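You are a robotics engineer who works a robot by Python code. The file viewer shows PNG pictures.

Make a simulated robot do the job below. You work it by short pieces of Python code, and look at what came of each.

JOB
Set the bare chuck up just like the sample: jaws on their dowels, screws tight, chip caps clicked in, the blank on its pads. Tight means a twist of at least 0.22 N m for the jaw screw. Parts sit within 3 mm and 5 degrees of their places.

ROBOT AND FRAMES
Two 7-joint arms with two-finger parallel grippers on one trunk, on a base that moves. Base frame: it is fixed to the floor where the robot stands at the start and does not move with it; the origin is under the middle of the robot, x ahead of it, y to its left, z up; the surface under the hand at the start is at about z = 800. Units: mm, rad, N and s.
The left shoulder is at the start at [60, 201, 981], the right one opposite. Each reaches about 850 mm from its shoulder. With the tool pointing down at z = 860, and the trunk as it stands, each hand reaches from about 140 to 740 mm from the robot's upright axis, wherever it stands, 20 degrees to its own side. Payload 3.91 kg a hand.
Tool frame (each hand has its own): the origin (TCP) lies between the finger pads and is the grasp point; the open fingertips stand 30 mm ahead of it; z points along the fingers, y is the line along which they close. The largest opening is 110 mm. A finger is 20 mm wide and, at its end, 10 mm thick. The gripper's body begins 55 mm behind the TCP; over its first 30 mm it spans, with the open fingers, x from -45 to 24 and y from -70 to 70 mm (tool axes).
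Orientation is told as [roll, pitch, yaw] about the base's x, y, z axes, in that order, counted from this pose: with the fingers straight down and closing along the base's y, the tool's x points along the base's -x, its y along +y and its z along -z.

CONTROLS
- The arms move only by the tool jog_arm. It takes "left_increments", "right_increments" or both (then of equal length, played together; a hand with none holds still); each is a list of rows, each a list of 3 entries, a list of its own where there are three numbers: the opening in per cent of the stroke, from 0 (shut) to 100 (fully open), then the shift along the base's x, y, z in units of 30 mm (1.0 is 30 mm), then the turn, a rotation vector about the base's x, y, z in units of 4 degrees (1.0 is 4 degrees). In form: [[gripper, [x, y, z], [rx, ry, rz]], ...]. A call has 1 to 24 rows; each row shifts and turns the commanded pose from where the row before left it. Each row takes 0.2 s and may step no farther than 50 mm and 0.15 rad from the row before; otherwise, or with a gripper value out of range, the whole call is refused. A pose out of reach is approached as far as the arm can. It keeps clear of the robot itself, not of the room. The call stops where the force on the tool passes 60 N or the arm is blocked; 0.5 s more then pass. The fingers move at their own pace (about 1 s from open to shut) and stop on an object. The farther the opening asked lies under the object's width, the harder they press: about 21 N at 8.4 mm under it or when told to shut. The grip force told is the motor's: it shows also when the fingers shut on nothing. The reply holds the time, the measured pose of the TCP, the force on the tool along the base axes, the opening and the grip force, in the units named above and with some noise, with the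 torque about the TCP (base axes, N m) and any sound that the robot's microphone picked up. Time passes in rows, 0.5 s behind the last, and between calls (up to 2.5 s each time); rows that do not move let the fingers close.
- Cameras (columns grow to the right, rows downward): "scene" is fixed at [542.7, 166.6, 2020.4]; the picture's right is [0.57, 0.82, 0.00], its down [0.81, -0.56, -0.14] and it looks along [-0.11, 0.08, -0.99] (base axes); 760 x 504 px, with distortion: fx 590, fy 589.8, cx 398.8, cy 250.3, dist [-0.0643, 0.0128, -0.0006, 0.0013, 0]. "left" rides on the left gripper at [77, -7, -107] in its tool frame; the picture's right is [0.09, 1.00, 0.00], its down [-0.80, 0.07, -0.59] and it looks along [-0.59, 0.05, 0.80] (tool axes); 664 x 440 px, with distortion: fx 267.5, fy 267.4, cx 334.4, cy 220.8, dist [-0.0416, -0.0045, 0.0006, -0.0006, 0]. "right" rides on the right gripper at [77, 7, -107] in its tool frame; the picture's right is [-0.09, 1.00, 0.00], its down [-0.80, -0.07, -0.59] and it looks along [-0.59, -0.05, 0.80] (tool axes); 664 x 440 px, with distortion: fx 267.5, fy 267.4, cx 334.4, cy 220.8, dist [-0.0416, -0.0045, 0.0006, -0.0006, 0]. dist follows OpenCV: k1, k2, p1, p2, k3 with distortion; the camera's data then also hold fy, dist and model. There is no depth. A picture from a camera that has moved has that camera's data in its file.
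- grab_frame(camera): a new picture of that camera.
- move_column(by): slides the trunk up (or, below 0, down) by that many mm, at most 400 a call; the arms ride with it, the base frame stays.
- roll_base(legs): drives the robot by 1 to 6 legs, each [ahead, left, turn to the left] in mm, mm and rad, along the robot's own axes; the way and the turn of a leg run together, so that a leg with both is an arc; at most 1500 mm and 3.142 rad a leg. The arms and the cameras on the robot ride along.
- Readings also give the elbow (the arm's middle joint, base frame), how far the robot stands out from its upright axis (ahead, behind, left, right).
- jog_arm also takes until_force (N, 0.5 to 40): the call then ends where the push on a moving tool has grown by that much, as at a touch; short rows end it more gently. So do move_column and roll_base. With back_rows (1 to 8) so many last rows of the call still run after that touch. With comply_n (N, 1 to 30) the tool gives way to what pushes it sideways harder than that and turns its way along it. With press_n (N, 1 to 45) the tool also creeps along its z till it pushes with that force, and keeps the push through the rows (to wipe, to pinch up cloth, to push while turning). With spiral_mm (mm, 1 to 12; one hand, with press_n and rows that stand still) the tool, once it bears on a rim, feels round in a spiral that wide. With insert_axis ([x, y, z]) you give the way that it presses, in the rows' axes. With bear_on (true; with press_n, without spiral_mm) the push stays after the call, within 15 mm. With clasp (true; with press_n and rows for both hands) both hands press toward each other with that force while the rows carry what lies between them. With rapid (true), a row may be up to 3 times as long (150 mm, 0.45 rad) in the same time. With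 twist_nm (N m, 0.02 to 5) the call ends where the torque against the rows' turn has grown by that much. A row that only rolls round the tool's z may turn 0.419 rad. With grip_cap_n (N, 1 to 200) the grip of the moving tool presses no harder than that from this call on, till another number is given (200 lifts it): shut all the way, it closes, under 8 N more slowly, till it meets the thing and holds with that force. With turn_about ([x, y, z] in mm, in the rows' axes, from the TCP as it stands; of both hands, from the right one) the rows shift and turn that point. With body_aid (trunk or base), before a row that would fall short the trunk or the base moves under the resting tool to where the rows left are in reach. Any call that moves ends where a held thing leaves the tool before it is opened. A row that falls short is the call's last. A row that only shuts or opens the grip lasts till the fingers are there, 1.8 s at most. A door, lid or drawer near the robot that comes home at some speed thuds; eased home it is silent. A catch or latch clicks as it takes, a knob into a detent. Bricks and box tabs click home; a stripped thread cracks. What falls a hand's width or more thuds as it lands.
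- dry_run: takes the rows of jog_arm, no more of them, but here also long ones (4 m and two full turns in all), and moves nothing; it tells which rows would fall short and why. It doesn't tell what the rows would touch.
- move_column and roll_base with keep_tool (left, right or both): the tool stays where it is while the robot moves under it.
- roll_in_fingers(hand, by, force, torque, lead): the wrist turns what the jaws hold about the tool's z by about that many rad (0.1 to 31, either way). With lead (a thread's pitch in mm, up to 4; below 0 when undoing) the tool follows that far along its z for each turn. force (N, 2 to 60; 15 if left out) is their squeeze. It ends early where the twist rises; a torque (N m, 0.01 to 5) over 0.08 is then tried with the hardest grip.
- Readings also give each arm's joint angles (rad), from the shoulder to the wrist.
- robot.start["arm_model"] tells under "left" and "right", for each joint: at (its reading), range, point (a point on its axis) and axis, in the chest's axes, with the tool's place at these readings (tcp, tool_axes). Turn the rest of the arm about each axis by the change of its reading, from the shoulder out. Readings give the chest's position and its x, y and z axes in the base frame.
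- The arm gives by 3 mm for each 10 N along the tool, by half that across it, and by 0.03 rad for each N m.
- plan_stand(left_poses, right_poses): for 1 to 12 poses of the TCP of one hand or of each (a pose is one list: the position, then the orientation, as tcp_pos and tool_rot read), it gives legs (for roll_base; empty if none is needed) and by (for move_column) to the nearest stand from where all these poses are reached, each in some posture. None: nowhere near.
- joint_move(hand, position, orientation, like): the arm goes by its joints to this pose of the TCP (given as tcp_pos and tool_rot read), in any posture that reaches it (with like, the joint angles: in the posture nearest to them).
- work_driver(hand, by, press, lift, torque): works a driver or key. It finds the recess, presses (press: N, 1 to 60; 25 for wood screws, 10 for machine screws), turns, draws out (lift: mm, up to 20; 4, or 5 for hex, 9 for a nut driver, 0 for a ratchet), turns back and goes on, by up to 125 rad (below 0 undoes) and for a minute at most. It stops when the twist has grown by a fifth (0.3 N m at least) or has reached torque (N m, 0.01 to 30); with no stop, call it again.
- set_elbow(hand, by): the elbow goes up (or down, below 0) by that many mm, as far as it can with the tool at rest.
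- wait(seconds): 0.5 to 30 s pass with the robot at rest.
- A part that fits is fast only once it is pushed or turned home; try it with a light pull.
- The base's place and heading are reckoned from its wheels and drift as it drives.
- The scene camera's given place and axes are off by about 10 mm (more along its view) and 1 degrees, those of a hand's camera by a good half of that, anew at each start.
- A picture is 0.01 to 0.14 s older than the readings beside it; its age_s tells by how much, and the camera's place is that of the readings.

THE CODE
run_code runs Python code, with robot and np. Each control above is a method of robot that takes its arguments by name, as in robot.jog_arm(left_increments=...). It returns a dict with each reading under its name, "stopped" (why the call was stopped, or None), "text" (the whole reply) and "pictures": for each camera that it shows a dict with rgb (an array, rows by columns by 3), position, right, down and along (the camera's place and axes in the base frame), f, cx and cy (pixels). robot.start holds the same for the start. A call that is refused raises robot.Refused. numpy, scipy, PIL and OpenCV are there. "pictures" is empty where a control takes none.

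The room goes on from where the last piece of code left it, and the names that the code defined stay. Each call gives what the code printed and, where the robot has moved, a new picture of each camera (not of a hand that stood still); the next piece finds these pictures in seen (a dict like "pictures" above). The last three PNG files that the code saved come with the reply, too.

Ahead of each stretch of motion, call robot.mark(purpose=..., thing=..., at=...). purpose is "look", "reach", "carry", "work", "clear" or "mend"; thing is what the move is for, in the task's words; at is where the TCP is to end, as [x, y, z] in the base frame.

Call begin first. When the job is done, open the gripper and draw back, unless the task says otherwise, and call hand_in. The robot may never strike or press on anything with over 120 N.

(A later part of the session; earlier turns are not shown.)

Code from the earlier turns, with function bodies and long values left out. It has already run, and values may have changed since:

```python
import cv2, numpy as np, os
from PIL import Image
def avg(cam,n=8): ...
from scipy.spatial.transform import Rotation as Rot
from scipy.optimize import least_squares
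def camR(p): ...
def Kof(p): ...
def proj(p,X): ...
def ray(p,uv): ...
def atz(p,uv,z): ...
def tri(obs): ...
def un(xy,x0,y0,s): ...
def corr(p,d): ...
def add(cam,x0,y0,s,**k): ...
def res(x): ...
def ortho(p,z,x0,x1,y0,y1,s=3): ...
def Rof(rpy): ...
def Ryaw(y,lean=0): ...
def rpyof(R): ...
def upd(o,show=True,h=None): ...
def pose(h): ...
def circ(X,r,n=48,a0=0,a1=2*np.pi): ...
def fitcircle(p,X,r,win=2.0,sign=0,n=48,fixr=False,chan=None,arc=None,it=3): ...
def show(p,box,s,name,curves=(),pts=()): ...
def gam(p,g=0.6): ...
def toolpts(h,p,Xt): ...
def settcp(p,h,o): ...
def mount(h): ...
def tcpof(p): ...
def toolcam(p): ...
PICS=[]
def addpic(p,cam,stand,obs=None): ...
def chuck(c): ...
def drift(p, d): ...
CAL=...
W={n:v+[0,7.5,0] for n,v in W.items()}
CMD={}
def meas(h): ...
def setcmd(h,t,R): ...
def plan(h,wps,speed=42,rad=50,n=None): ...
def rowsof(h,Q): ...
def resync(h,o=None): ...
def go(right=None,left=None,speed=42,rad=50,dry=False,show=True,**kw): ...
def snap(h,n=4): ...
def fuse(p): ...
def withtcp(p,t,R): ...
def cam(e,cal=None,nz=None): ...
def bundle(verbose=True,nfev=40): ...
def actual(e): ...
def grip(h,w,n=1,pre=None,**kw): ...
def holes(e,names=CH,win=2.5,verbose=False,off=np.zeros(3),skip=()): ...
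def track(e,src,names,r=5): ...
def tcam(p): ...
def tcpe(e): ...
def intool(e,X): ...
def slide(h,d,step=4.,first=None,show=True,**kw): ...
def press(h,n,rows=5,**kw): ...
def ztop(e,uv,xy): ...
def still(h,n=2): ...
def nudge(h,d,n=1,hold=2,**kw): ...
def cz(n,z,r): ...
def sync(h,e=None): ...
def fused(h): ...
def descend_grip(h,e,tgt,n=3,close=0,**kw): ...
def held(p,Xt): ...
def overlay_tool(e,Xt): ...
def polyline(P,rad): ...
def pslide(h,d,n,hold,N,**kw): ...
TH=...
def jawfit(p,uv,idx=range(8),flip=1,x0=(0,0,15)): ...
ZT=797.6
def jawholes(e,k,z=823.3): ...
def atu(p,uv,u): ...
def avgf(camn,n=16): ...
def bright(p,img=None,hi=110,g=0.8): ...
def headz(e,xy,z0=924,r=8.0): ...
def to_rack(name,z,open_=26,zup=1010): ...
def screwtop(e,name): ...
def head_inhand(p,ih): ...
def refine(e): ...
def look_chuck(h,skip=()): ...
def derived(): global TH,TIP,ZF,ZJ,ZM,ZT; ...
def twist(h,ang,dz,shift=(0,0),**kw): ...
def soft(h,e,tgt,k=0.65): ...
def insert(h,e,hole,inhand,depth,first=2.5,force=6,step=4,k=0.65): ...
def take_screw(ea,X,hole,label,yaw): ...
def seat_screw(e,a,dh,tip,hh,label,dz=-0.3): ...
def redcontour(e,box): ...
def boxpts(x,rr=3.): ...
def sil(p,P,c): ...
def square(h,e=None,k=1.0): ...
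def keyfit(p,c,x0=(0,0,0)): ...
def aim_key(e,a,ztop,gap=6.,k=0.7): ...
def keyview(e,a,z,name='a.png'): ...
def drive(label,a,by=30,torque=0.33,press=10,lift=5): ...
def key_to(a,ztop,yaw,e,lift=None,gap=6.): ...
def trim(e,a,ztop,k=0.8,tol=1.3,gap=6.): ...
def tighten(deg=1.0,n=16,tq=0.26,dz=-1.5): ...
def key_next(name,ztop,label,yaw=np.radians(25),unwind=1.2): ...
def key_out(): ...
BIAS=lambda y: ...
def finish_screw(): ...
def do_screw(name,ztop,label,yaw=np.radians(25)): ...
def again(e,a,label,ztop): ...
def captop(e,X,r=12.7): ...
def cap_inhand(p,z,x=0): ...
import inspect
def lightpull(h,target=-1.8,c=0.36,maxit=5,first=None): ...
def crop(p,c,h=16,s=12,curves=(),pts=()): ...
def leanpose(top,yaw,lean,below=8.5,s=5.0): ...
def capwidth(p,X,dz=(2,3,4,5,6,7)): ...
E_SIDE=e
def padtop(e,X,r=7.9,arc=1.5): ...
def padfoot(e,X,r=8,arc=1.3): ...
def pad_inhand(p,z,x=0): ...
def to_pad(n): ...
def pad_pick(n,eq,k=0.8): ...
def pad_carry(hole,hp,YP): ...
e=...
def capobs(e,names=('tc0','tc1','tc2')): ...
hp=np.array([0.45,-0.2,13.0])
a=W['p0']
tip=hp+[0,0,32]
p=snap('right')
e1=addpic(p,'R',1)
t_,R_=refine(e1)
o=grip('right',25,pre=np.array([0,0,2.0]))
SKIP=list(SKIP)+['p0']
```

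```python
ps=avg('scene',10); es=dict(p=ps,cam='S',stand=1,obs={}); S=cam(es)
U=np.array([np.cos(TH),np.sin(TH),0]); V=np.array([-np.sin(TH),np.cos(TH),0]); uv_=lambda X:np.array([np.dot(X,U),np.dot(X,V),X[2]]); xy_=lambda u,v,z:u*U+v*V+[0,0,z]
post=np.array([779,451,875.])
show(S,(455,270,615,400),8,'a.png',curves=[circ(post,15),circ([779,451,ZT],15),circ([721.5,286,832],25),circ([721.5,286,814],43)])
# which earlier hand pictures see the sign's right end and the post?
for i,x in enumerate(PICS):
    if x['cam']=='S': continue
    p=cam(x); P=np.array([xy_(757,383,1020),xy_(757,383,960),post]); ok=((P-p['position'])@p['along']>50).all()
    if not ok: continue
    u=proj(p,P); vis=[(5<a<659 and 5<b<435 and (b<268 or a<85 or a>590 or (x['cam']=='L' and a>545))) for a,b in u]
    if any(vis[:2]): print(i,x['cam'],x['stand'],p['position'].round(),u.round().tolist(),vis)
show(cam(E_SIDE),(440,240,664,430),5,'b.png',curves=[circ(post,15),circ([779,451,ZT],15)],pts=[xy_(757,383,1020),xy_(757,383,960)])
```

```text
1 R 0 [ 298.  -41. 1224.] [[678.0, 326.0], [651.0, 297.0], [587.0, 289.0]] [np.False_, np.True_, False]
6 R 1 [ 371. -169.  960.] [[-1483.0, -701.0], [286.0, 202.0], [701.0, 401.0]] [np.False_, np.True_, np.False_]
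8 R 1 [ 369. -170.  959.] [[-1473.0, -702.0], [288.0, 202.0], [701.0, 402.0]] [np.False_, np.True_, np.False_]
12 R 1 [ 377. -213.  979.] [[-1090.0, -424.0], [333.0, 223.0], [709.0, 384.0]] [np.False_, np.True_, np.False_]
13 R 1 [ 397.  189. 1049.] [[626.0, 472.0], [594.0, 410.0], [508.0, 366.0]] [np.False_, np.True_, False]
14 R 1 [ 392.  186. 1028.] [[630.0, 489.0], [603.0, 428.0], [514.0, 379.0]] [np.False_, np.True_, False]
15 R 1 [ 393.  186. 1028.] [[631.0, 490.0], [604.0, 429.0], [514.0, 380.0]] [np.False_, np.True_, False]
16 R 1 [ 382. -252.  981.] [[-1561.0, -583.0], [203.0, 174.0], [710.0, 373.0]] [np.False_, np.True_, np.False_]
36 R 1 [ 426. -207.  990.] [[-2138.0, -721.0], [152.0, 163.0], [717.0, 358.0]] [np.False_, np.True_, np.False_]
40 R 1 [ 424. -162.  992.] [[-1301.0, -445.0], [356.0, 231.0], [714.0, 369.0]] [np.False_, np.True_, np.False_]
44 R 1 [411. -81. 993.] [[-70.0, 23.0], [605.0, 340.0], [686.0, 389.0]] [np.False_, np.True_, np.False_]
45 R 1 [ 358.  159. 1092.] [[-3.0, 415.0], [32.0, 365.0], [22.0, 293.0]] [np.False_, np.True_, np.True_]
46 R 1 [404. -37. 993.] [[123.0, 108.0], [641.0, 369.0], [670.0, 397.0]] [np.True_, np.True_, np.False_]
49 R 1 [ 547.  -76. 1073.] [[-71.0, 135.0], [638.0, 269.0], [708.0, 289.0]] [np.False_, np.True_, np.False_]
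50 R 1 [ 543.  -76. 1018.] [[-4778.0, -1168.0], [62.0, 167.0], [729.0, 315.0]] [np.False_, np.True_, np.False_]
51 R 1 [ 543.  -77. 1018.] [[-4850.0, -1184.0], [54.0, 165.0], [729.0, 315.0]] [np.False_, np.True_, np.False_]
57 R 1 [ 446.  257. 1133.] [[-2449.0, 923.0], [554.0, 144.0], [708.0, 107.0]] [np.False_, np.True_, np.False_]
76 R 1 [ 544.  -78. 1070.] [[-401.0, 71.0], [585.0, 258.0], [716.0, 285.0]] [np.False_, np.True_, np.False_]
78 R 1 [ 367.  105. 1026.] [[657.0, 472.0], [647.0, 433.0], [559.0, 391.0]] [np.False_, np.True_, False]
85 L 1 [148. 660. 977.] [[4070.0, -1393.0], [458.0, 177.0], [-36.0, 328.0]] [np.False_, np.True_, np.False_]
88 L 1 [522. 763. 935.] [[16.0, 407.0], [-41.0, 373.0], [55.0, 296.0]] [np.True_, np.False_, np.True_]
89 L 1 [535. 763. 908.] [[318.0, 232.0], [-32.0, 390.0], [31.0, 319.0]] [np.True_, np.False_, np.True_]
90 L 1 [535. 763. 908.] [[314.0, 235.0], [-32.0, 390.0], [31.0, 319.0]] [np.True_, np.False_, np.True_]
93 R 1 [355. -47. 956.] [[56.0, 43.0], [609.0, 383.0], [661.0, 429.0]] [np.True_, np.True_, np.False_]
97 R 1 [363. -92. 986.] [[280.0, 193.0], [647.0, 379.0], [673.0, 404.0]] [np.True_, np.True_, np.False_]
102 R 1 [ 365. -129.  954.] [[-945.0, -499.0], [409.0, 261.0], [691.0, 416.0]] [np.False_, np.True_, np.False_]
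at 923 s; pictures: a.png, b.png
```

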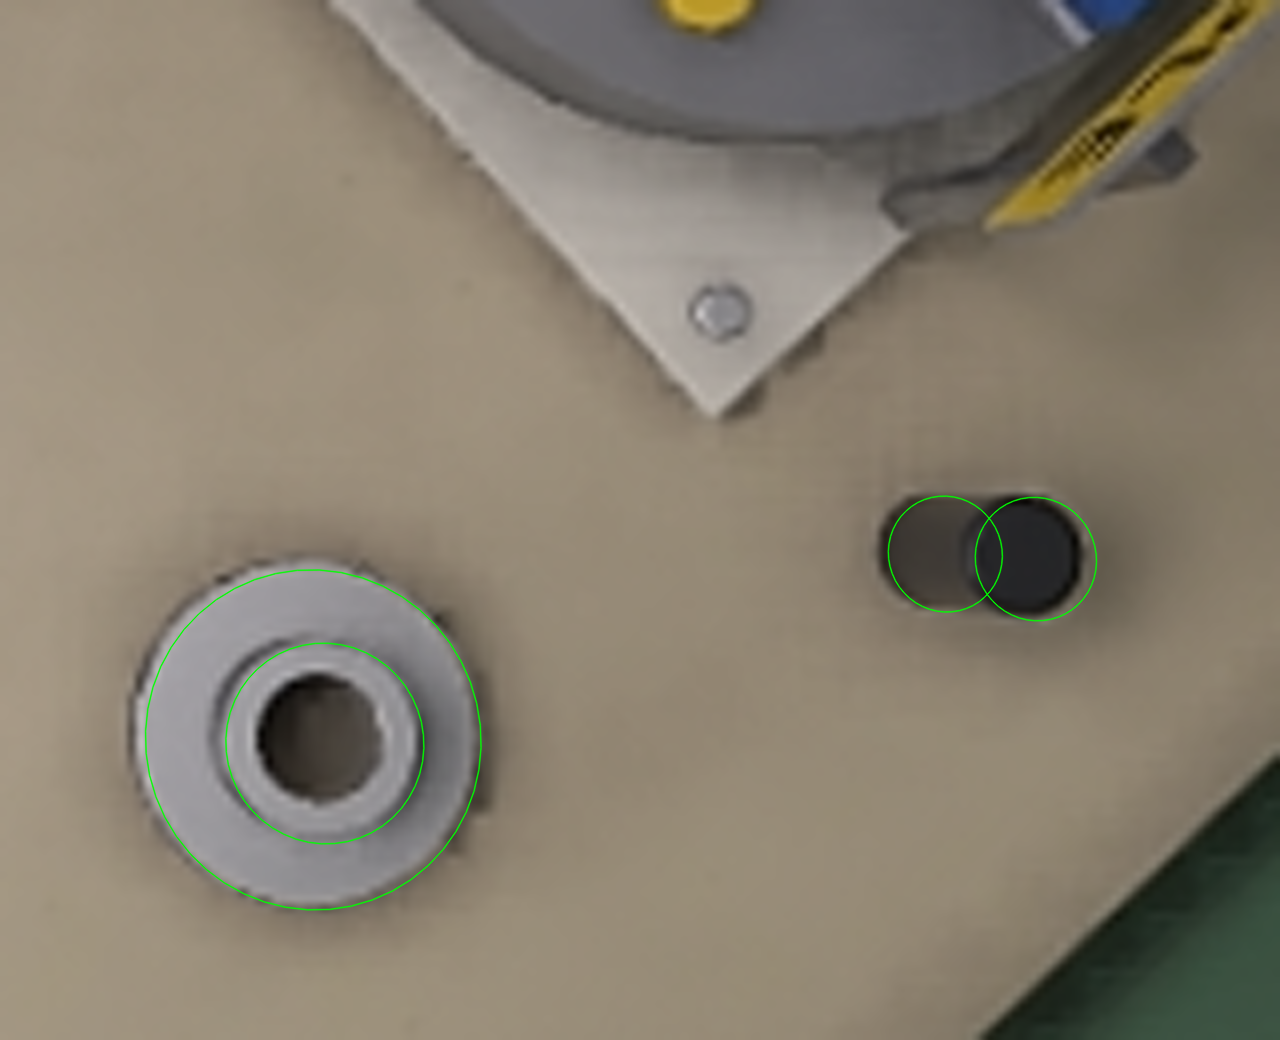

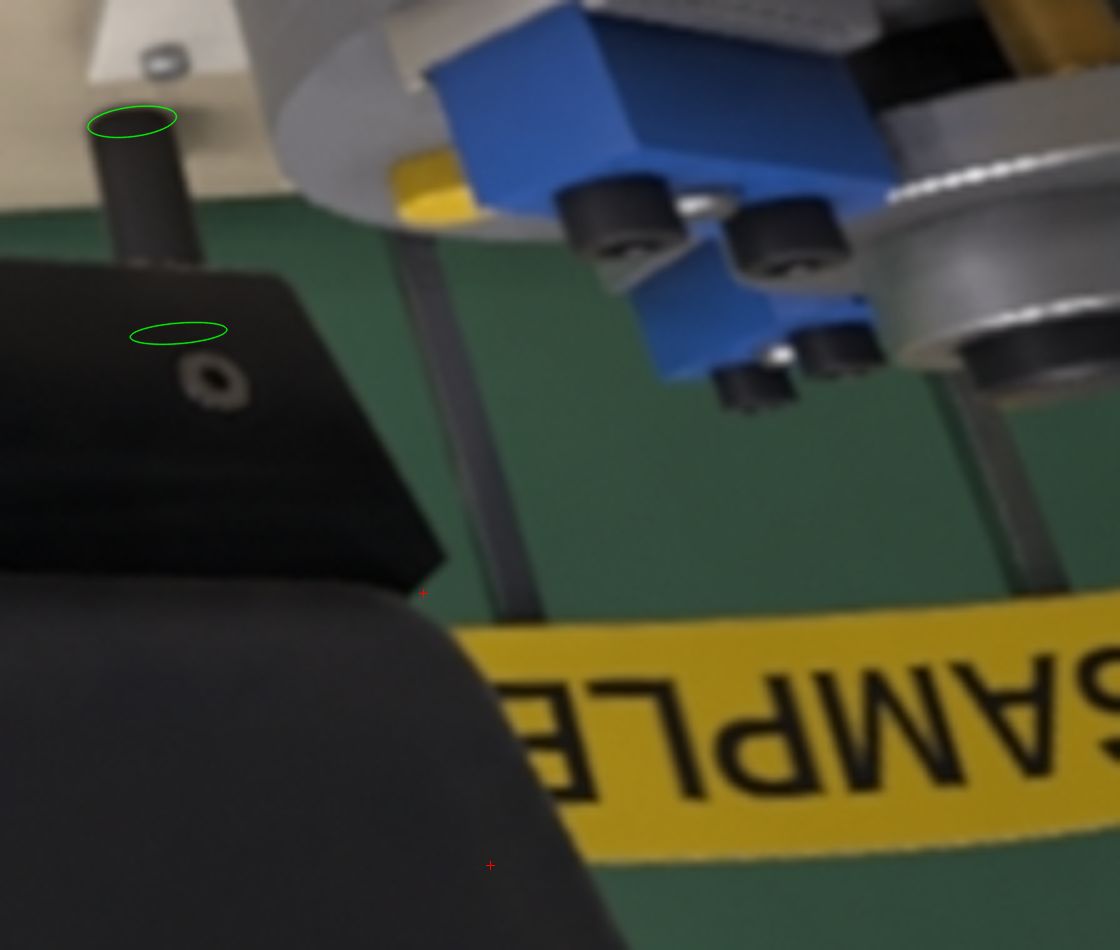

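```python
sp=lambda x,y:un((x,y),455,270,8); lp=lambda x,y:un((x,y),440,240,5); PL=cam(E_SIDE)
foot=atz(S,sp(905,207),809.5)[0]; print('leg foot',uv_(foot))
for z in (1000,1020,1040,1060): print(z,'leg top',uv_(atz(S,sp(1172,155),z)[0]).round(),'top corner',uv_(atz(S,sp(1058,225),z)[0]).round(),'low corner',uv_(atz(S,sp(988,228),z-50)[0]).round())
def atU(p,px,u):
    v=ray(p,px)[0]; k=(u-p['position']@U)/(v@U); return uv_(p['position']+k*v)
for u in (745,752,760): print(u,'leg',atU(PL,lp(415,250),u).round(),atU(PL,lp(520,615),u).round(),'low edge',atU(PL,lp(520,625),u).round(),'top edge',atU(PL,lp(600,862),u).round())
fb=fitcircle(S,[778,449,ZT],15,win=2,sign=1,arc=(np.radians(150),np.radians(320)),fixr=True); print(fb,uv_(fb['X']))
for z in (870,875,880):
    ft=fitcircle(S,[778,448,z],14.8,win=2,sign=1,arc=(np.radians(-30),np.radians(140)),fixr=True); print(ft['X'],uv_(ft['X']))
fB=fitcircle(S,[721,285,832],15.7,win=2,sign=1); print(fB,uv_(fB['X']))
for i in (45,78,14):
    x=PICS[i]; p=cam(x); u=proj(p,post)[0]
    show(p,(u[0]-50,u[1]-70,u[0]+50,u[1]+30),5,'_%d.png'%i,curves=[circ(ft['X']*[1,1,0]+[0,0,875],15),circ(fb['X'],15)])
im=[np.array(Image.open('_%d.png'%i)) for i in (45,78,14)]; Image.fromarray(np.hstack([np.pad(a,((0,500-a.shape[0]),(0,0),(0,0))) for a in im])).save('a.png')
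i=[k for k,x in enumerate(PICS) if x['cam']=='L' and abs(tcpe(x)[0][0]-300)<5 and abs(tcpe(x)[0][1]-171)<5][0]; p=cam(PICS[i]); u=proj(p,post)[0]
show(p,(u[0]-60,u[1]-70,u[0]+60,u[1]+30),8,'b.png',curves=[circ(fb['X']*[1,1,0]+[0,0,875],15),circ(fb['X'],15)])
```

```text
leg foot [754.85 402.8  809.5 ]
1000 leg top [ 758.  407. 1000.] top corner [ 752.  377. 1000.] low corner [750. 378. 950.]
1020 leg top [ 754.  401. 1020.] top corner [ 748.  372. 1020.] low corner [747. 373. 970.]
1040 leg top [ 750.  395. 1040.] top corner [ 745.  366. 1040.] low corner [744. 368. 990.]
1060 leg top [ 747.  389. 1060.] top corner [ 741.  361. 1060.] low corner [ 740.  363. 1010.]
745 leg [745. 401. 875.] [745. 400. 966.] low edge [745. 399. 968.] top edge [ 745.  403. 1019.]
752 leg [752. 403. 873.] [752. 402. 966.] low edge [752. 402. 968.] top edge [ 752.  406. 1019.]
760 leg [760. 406. 871.] [760. 405. 965.] low edge [760. 405. 968.] top edge [ 760.  408. 1020.]
{'X': array([776.73, 449.16, 799.21]), 'r': 15, 'uv': array([571.33, 338.36]), 'rms': np.float64(0.09998367528304634), 'n': np.float64(1.0)} [826.42 349.4  799.21]
[777.6  450.22 870.  ] [827.41 350.35 870.  ]
[776.58 448.93 875.  ] [826.25 349.19 875.  ]
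[775.57 447.61 880.  ] [825.08 348.   880.  ]
{'X': array([719.75, 285.63, 832.  ]), 'r': np.float64(15.99338029275486), 'uv': array([494.47, 361.8 ]), 'rms': np.float64(0.14786523560653783), 'n': np.float64(1.0)} [749.61 194.19 832.  ]
at 923 s; pictures: _14.png, a.png, b.png
```

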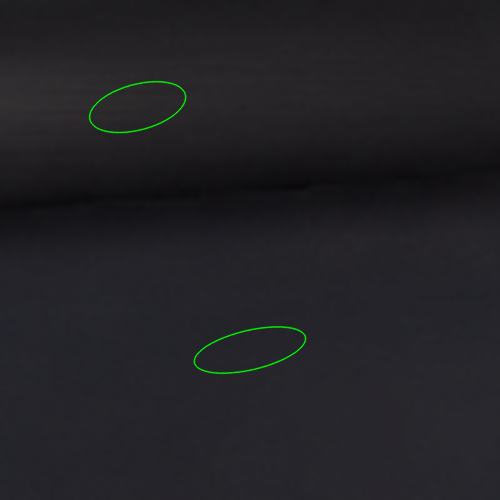

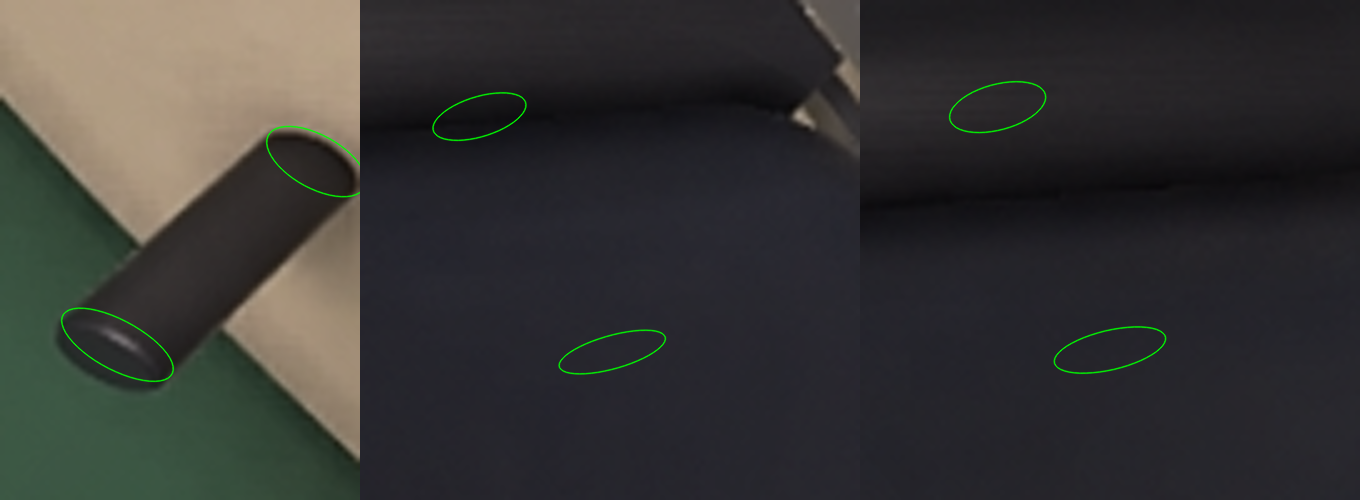

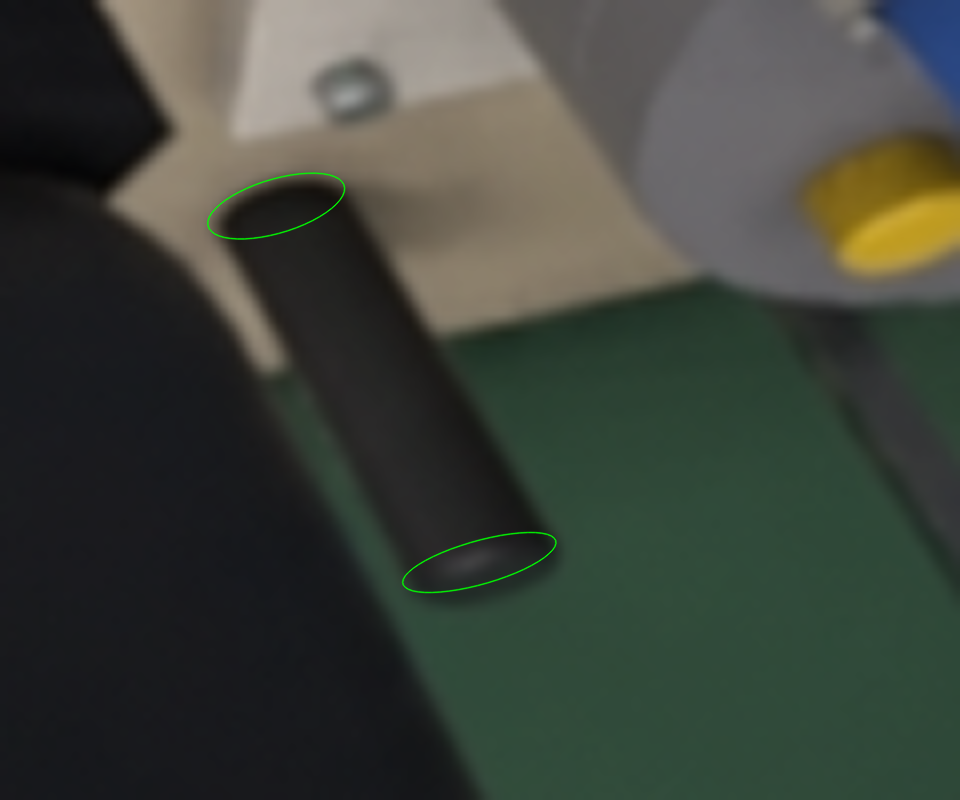

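```python
def rob(x,y,z,pose_=(-32.7,279.9,0.107)):
    c,s=np.cos(pose_[2]),np.sin(pose_[2]); return np.array([pose_[0]+c*x-s*y,pose_[1]+s*x+c*y,z])
outl=[(165,-225),(190,-140),(205,0),(190,140),(165,225)]
p2=xy_(4,434,0); p2=(p2[0],p2[1],TH+np.radians(12)); print(p2)
show(S,(150,0,560,260),3.5,'a.png',curves=[np.array([rob(x,y,830) for x,y in outl]),np.array([rob(x,y,830,p2) for x,y in outl]),np.array([xy_(233,v,ZT) for v in np.linspace(-300,800,12)])])
for px in [(385,125),(330,163),(395,112)]:
    print([uv_(atz(S,np.array(px,float),z)[0]).round() for z in (100,300,700)])
for px in [(468,43),(446,22),(494,0)]: print('bench',[uv_(atz(S,np.array(px,float),z)[0]).round() for z in (0,400,800)])
# the gripper's width from its own camera
T=tcam(PICS[-1]['p'])
for px,xx in [((148,291),24),((552,268),24),((108,358),24),((604,335),24),((112,368),26),((598,343),26),((66,438),30),((662,400),30)]:
    v=ray(T,np.array(px,float))[0]; k=(xx-T['position'][0])/v[0]; print(px,(T['position']+k*v).round(1))
```

```text
(np.float64(-49.83580335230465), np.float64(431.14776203087314), np.float64(0.3337338294292493))
[array([ 26., 518., 100.]), array([ 83., 474., 300.]), array([195., 386., 700.])]
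[array([  3., 290., 100.]), array([ 62., 270., 300.]), array([179., 229., 700.])]
[array([ 14., 574., 100.]), array([ 72., 524., 300.]), array([187., 425., 700.])]
bench [array([-36., 977.,   0.]), array([ 83., 803., 400.]), array([202., 629., 800.])]
bench [array([-152.,  972.,    0.]), array([-10., 799., 400.]), array([132., 627., 800.])]
bench [array([ -99., 1167.,    0.]), array([ 33., 956., 400.]), array([164., 745., 800.])]
(148, 291) [ 24.  -53.4 -56.7]
(552, 268) [ 24.   53.4 -57. ]
(108, 358) [ 24.  -52.4 -75.5]
(604, 335) [ 24.   52.8 -75.6]
(112, 368) [ 26.  -47.9 -78.7]
(598, 343) [ 26.   48.6 -78.1]
(66, 438) [ 30.  -45.  -92.5]
(662, 400) [ 30.   49.1 -90.6]
at 923 s; pictures: a.png
```

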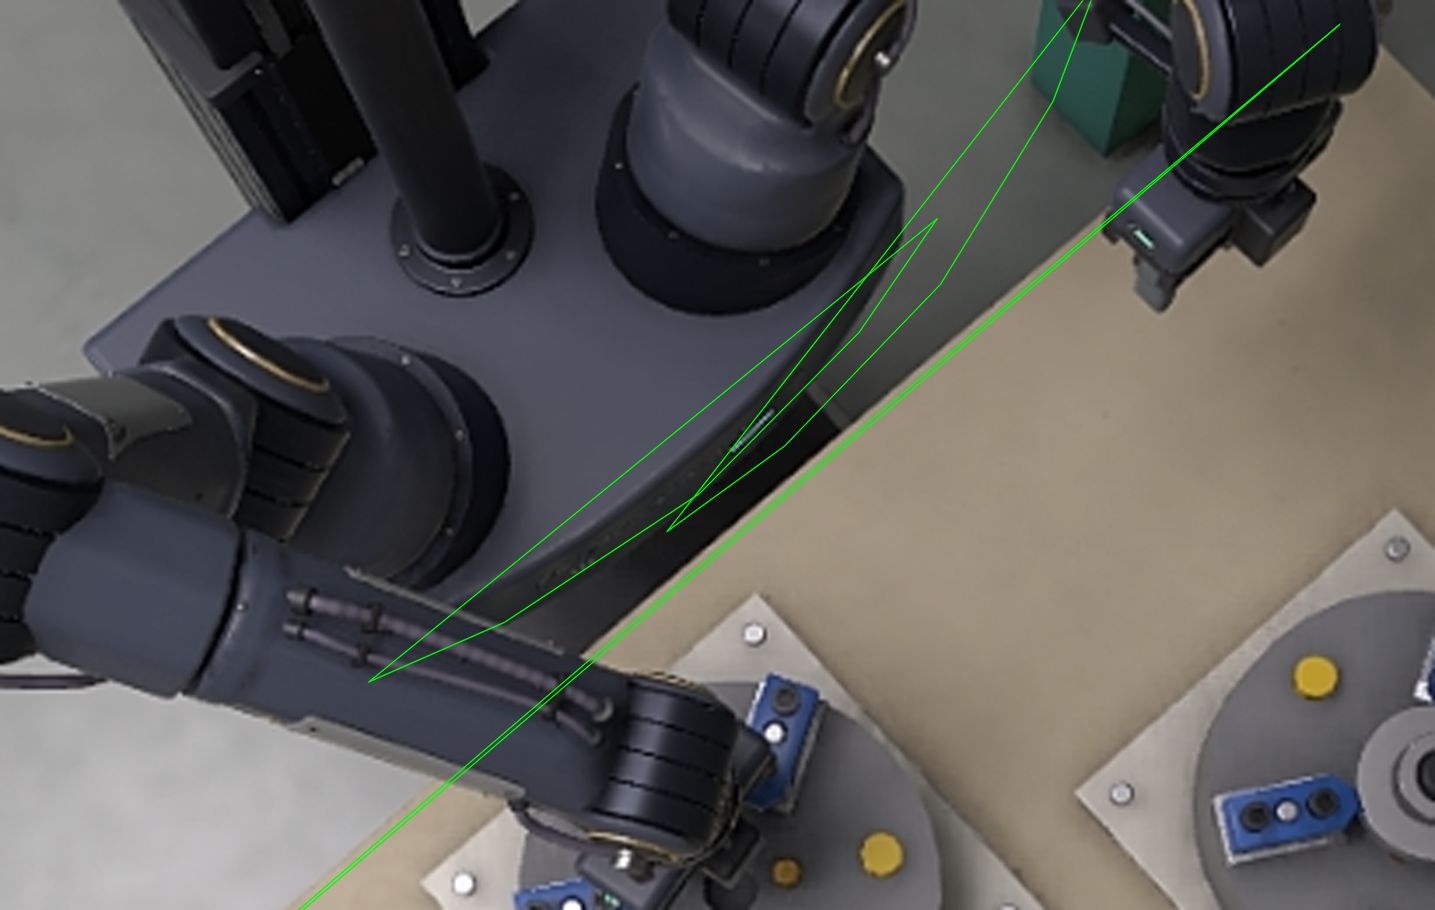

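```python
t=CMD['right']['t']
robot.mark(purpose='clear',thing='pad',at=[380,150,1030])
go(right=[(t[0],t[1],965),(385,140,1030,np.radians(22),np.radians(12),50)],rad=35)
robot.mark(purpose='reach',thing='centre post',at=[770,437,878])
o=upd(robot.roll_base(legs=[[17,151,0.227]])); print(o['text'])
```

```text
t=924.5 stopped: None ["right joints allow a turn about the tool's z of: [2.793, -3.142]"]
   right [ 385.1  139.8 1031.4] [  0.06 -12.32  21.6 ] F [-0.4, 0.5, 0.0] T [0.02, -0.04, 0.02] w 50.5 g 0.1 q [-0.19  0.04  0.11  1.87 -0.38  1.13  0.13]
   meas-cmd [ 0.1 -0.2  1.4] [ 0.17 -0.28 -0.39]
t=930.2 stopped: stopped in leg 1: the robot was blocked (the scanner: something stands in the base's way); the commanded pose is now the measured one ['stops so far: 1', "stopped in leg 1: the robot was blocked (the scanner: something stands in the base's way); the commanded pose is now the measured one"]
   left [ 190.   751.3 1038.4] [-0.29  0.11 21.66] F [1.1, -0.1, -0.4] T [-0.03, 0.0, 0.01] w 39.7 g 0.1 q [-1.36 -0.21 -1.03  1.91 -0.5   1.49  0.5 ]
   right [ 389.8  362.  1030.7] [  0.06 -12.26  33.69] F [0.6, 0.5, -0.2] T [0.01, -0.01, -0.03] w 50.5 g 0.0 q [-0.19  0.04  0.11  1.87 -0.38  1.13  0.14]
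time_s: 930.2
left_tcp_pos: [190.0, 751.3, 1038.4]
left_tool_rot: [-0.005, 0.002, 0.378]
left_contact_force: [1.1, -0.1, -0.4]
left_ft_torque: [-0.03, 0.0, 0.01]
left_gripper_width: 39.7
left_finger_force: 0.1
left_joint angles: [-1.361, -0.209, -1.026, 1.908, -0.503, 1.485, 0.497]
left_elbow: [-122.1, 787.7, 1270.4]
right_tcp_pos: [389.8, 362.0, 1030.7]
right_tool_rot: [0.001, -0.214, 0.588]
right_contact_force: [0.6, 0.5, -0.2]
right_ft_torque: [0.01, -0.01, -0.03]
right_gripper_width: 50.5
right_finger_force: 0.0
right_joint angles: [-0.188, 0.044, 0.112, 1.873, -0.377, 1.133, 0.138]
right_elbow: [122.8, 136.2, 1303.2]
trunk travel left (down, up): [-427.0, 163.0]
robot x, y, heading: [-43.0, 409.9, 0.319]
stands out: [433.0, 287.0, 457.0, 384.0]
chest position: [-43.5, 413.6, 982.6]
chest axes: [[0.9503, 0.3113, -0.001], [-0.3113, 0.9503, -0.0002], [0.0009, 0.0005, 1.0]]
stops so far: 1
stopped in leg 1: the robot was blocked (the scanner: something stands in the base's way); the commanded pose is now the measured one
at 930 s; pictures: scene, right, left
```

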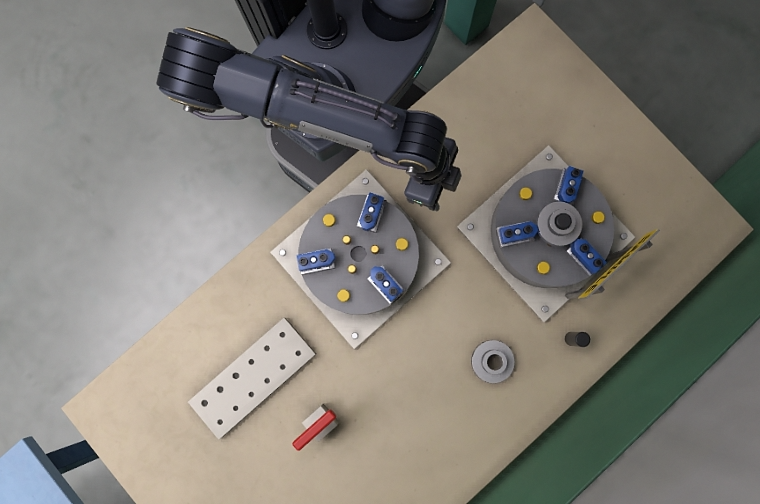

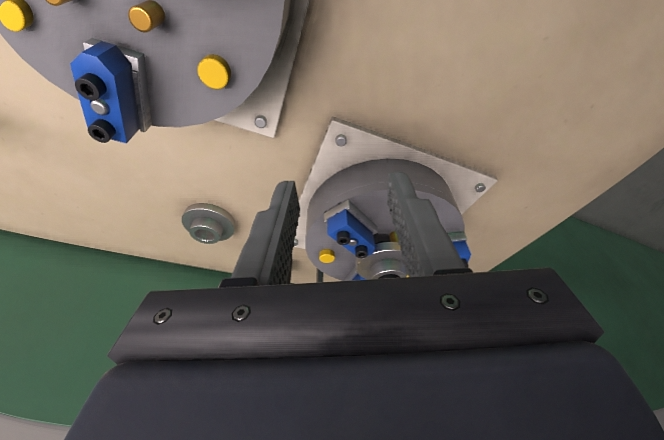

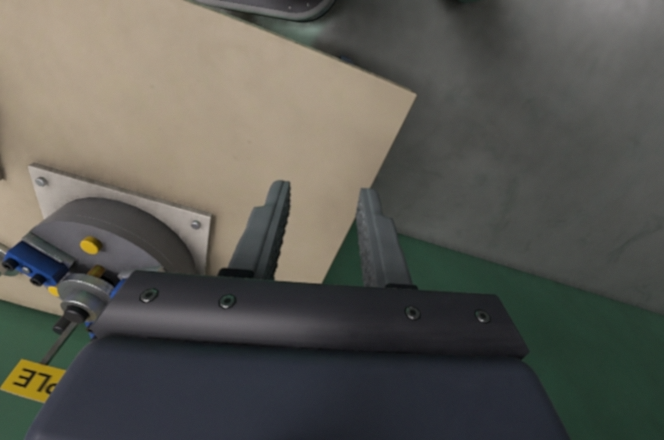

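```python
ps2=avg('scene',8)
for box in [(460,140,640,330),(180,315,330,445),(465,325,600,390),(50,380,110,440),(700,190,758,260)]:
    x0,y0,x1,y1=box; A=ps['rgb'][y0:y1,x0:x1].mean(2); B=ps2['rgb'][y0:y1,x0:x1].mean(2)
    print(box,np.round(cv2.phaseCorrelate(A,B,cv2.createHanningWindow((x1-x0,y1-y0),cv2.CV_64F))[0],2))
for h in ('left','right'):
    resync(h); r=rpyof(CMD[h]['R']); CMD[h]['yl']=(r[2],-r[1]); print(h,np.degrees(r))
CAL['drift'][2]=np.zeros(3)
pr=snap('right',6); er=addpic(pr,'R',2); pl=snap('left',6); el=addpic(pl,'L',2)
for x,names,nm in ((er,['b2','k2','sb0','sk0','sb1','sk1','sc2','tc1'],'a.png'),(el,['sb0','sk0','sb1','sk1','sc0'],'b.png')):
    p=cam(x); print({n:proj(p,W[n])[0].round().tolist() for n in names})
    Image.fromarray(np.vstack([np.hstack([crop(p,np.clip(proj(p,W[n])[0].round(),16,[648,424]),pts=[W[n]]) for n in (names+names)[k:k+4]]) for k in (0,4)])).save(nm)
```

```text
(460, 140, 640, 330) [ 0.01 -0.03]
(180, 315, 330, 445) [-0.    0.51]
(465, 325, 600, 390) [0.49 0.01]
(50, 380, 110, 440) [-0.09 -0.05]
(700, 190, 758, 260) [ 0.11 -0.19]
left [-0.29  0.11 21.66]
right [  0.06 -12.26  33.69]
   cam-cmd [-0.52  0.55  0.43] [ 0.15 -0.08 -0.16]
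   cam-cmd [ 0.17 -0.9   0.67] [-0.02 -0.14  0.11]
{'b2': [257.0, 121.0], 'k2': [272.0, 137.0], 'sb0': [338.0, 140.0], 'sk0': [329.0, 120.0], 'sb1': [477.0, 188.0], 'sk1': [495.0, 181.0], 'sc2': [325.0, 257.0], 'tc1': [210.0, 73.0]}
{'sb0': [39.0, 181.0], 'sk0': [26.0, 165.0], 'sb1': [194.0, 225.0], 'sk1': [208.0, 217.0], 'sc0': [87.0, 247.0]}
at 930 s; pictures: a.png, _t.png, b.png
```

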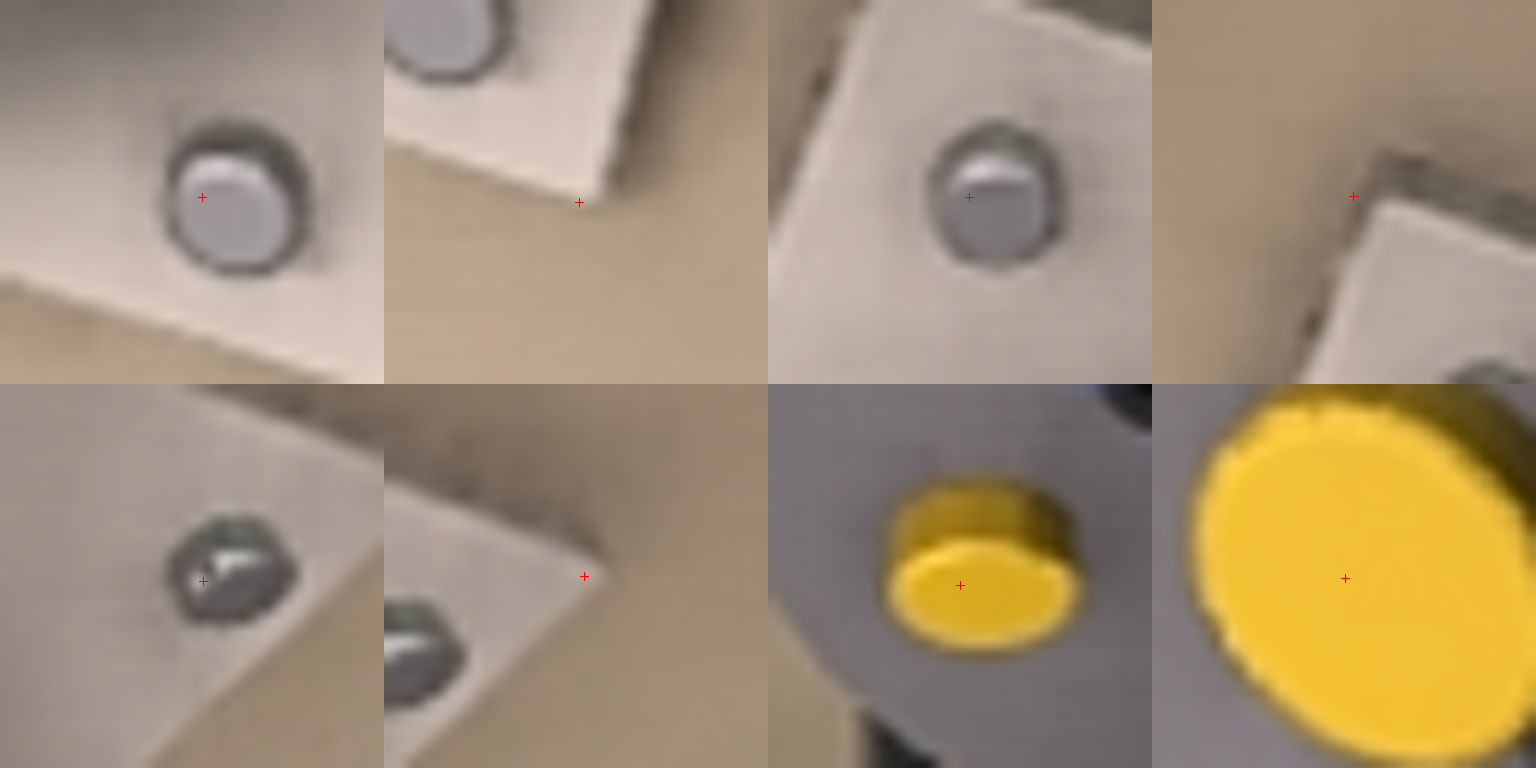

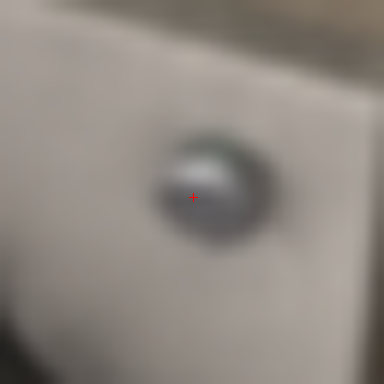

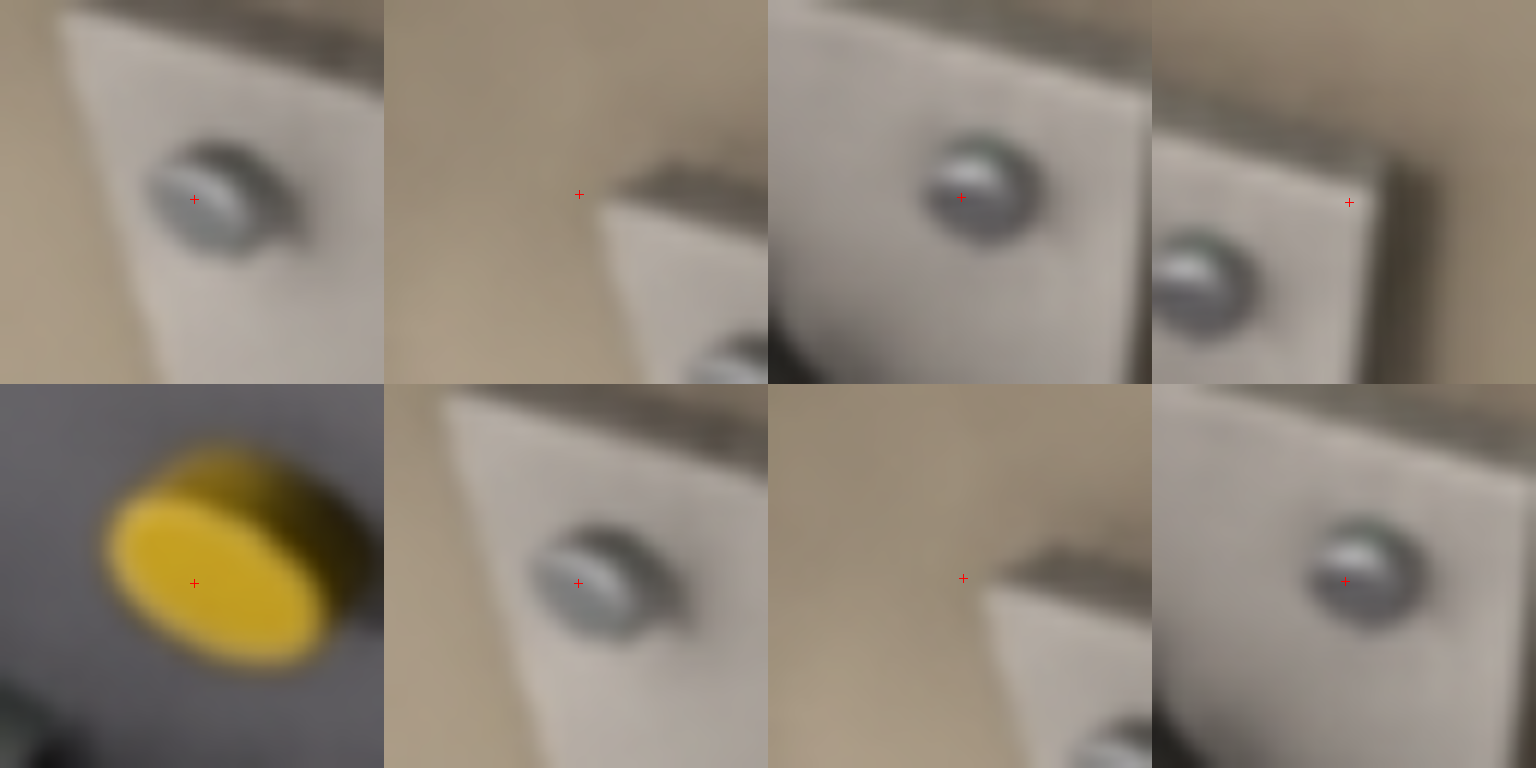

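```python
for x,dd in ((er,dict(k2=(1.9,-.15),sk0=(2.1,.3),sk1=(2.2,-.25),sc2=(1.9,.7))),(el,dict(sk0=(1.6,.5),sk1=(2.4,-.75),sc0=(1.9,-.25)))):
    for n,d in dd.items(): x['obs'][n]=(proj(cam(x),W[n])[0]+d,.5)
capobs(er,('tc1',))
def Tw(d,X): Z=Rot.from_euler('z',d[2]).as_matrix(); c=np.array([400,200,0.]); return (np.array(X,float)-c)@Z.T+c+[d[0],d[1],0]
def r_(d): return np.concatenate([((proj(cam(x),Tw(d,[W[n] for n in x['obs']]))-[x['obs'][n][0] for n in x['obs']])/np.array([x['obs'][n][1] for n in x['obs']])[:,None]).ravel() for x in (er,el)]+[[d[2]/.006]])
q=least_squares(r_,np.zeros(3),x_scale=[1,1,.002],loss='soft_l1'); D=q.x; print(D,np.degrees(D[2]),q.fun.round(1))
W['post']=np.array([777,449.3,878.]); W['blank']=np.array([720.2,286.0,832.]); W['sign']=xy_(748,372,968); W['sleg']=xy_(755,403,900)
W1=dict(W)
for n in W: W[n]=Tw(D,W[n])
CAL['drift'][1]=D.copy(); CAL['cur']=2; TH=TH+D[2]; U=np.array([np.cos(TH),np.sin(TH),0]); V=np.array([-np.sin(TH),np.cos(TH),0]); S=cam(es)
print(W['ctr'],W['post'],W['blank'],W['sign'])
def gpose(G,yaw,lean,zt=18): return np.array(G)-Ryaw(yaw,lean)@[0,0,zt]
YQ,LQ=np.radians(62),np.radians(50); G=W['post']-[0,0,14]; t=CMD['right']['t']
for YQ,LQ in [(62,50),(58,50),(62,54),(55,46)]:
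    YQ,LQ=np.radians(YQ),np.radians(LQ); g=gpose(G,YQ,LQ); fw=np.array([np.cos(YQ),np.sin(YQ),0]); hov=g-45*fw+[0,0,25]
    print(np.degrees([YQ,LQ]),g.round(),'sign in tool',((W['sign']-g)@Ryaw(YQ,LQ)).round(),end=' ')
    go(right=[(600,280,1020,np.radians(50),np.radians(35)),(hov[0]-15,hov[1]-30,hov[2]+30,YQ,LQ),tuple(hov),tuple(g)],dry=True)
```

```text
tc1 [-0.23  2.21  0.  ] rms 0.08
[-0.    2.14  0.  ] 0.2576167694373026 [ 0.4  1.2 -0.1 -0.  -0.3 -0.3  0.5 -1.2  0.2 -0.1 -0.1 -0.7 -1.4  0.7 -0.1  0.4  0.7]
[388.87 184.82 874.24] [775.87 453.13 878.  ] [719.81 289.58 832.  ] [694.93 465.33 968.  ]
[62. 50.] [769. 441. 876.] sign in tool [-62.  77. -70.] 14 rows; every row is in reach
[58. 50.] [769. 441. 876.] sign in tool [-59.  75. -74.] 14 rows; every row is in reach
[62. 54.] [769. 440. 875.] sign in tool [-68.  77. -65.] 14 rows; every row is in reach
[55. 46.] [768. 443. 877.] sign in tool [-50.  73. -80.] 14 rows; every row is in reach
at 930 s; pictures: scene
```

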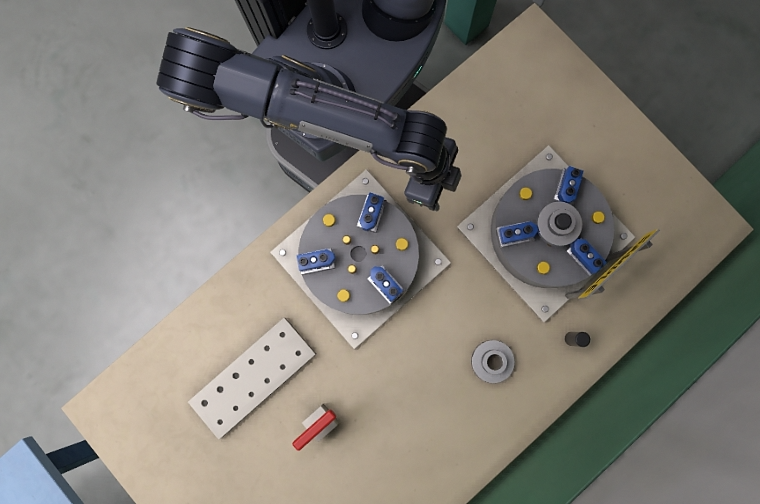

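```python
def boxpts2(x,y,z,st=6):
    g=np.meshgrid(*[np.linspace(a,b,max(2,int((b-a)/st)+1)) for a,b in (x,y,z)]); return np.stack([a.ravel() for a in g],1)
def tooldist(P,w):
    def bd(x,y,z):
        lo=np.array([x[0],y[0],z[0]]); hi=np.array([x[1],y[1],z[1]]); return np.linalg.norm(np.maximum(np.maximum(lo-P,P-hi),0),axis=1)
    return dict(body=bd((-45,26),(-54,54),(-135,-55)),f1=bd((-11,11),(w/2,w/2+16),(-55,32)),f2=bd((-11,11),(-w/2-16,-w/2),(-55,32)),wrist=bd((-50,50),(-55,55),(-260,-135)),cam=bd((24,100),(-40,40),(-140,-85)))
def cyl(c,r,z0,z1): return np.vstack([circ([c[0],c[1],z],rr,max(8,int(rr))) for z in np.linspace(z0,z1,max(2,int((z1-z0)/8))) for rr in np.linspace(0.1,r,max(2,int(r/10)))])
def uvbox(c,du,dv,z): P=boxpts2(du,dv,z); return np.array([c[0],c[1],0])+P[:,:1]*U+P[:,1:2]*V+P[:,2:]*[0,0,1]
def chuckpts(c):
    P=[cyl(c,125,860,885),uvbox(c,(-135,135),(-135,135),(810,817))]
    for k in range(3):
        a=TH+k*2*np.pi/3; B=boxpts2((43,120),(-18,18),(890,923)); P.append(np.array([c[0],c[1],0])+B@Rot.from_euler('z',a).as_matrix().T)
    return np.vstack(P)
OBS=dict(sign=np.vstack([uvbox(W['sign'],(-3,12),(0,190),(968,1022)),uvbox(W['sleg'],(-5,5),(-5,5),(809,1022))]),sample=np.vstack([chuckpts(W['spost']),cyl(W['spost'],43,900,937)]),blank=np.vstack([cyl(W['blank'],44,800,816),cyl(W['blank'],25,816,833)]),chuck=chuckpts(W['ctr']),key=cyl(W['kh2'],60,840,965))
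def clearance(h,wp,skip=(),**kw):
    Q=plan(h,wp,kw.get('speed',42),kw.get('rad',50)); out={}
    for i,q in enumerate(Q):
        R=Ryaw(q[3],q[4])
        for n,P in OBS.items():
            if n in skip: continue
            for k,d in tooldist((P-q[:3])@R,q[5]).items():
                if d.min()<out.get(n,(1e9,))[0]: out[n]=(round(float(d.min()),1),k,i)
    print(len(Q),out)
YQ,LQ=np.radians(57),np.radians(46); G=W['post']-[0,0,15]; g=gpose(G,YQ,LQ); fw=np.array([np.cos(YQ),np.sin(YQ),0]); hov=g-40*fw+[0,0,12]
wp=[(610,275,1015,np.radians(50),np.radians(35)),(*(hov-45*fw+[0,0,30]),YQ,LQ),tuple(hov)]
clearance('right',wp+[tuple(g)]); go(right=wp+[tuple(g)],dry=True); print(g,hov)
```

```text
14 {'sign': (16.8, 'body', 13), 'sample': (40.9, 'f1', 12), 'blank': (29.6, 'cam', 13), 'chuck': (69.1, 'cam', 7), 'key': (175.8, 'cam', 7)}
14 rows; every row is in reach
[768.82 442.27 875.5 ] [747.03 408.73 887.5 ]
at 930 s; pictures: scene
```

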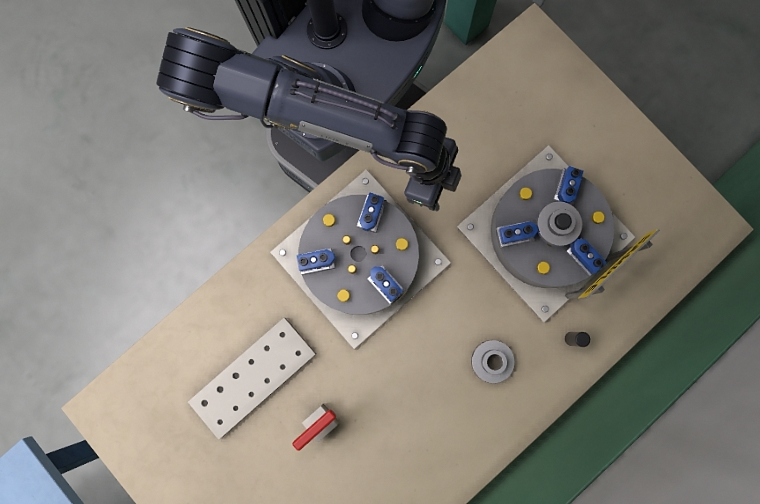

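```python
robot.mark(purpose='reach',thing='centre post',at=g.tolist())
go(right=wp,speed=38)
pr=snap('right',6); e=addpic(pr,'R',2); p=cam(e); P0=W['post']
u=proj(p,P0-[0,0,35])[0]
show(p,(u[0]-90,u[1]-100,u[0]+90,u[1]+100),5,'a.png',curves=[circ(P0,15),circ([*P0[:2],ZT],15)])
```

```text
t=933.3 stopped: None ["right joints allow a turn about the tool's z of: [4.363, -2.094]", 'the trunk leant on something, up to 4 N', 'stops so far: 1']
   right [746.1 410.  887.1] [  0.34 -45.95  56.72] F [0.4, -0.1, -0.6] T [0.04, -0.01, 0.0] w 50.5 g 0.0 q [ 0.27  1.01  0.18  0.84  0.23  0.75 -1.13]
   meas-cmd [-0.93  1.27 -0.4 ] [ 0.09  0.23 -0.03]
   cam-cmd [-0.77  0.69 -1.41] [ 0.12  0.12 -0.06]
at 933 s; pictures: scene, right, a.png
```

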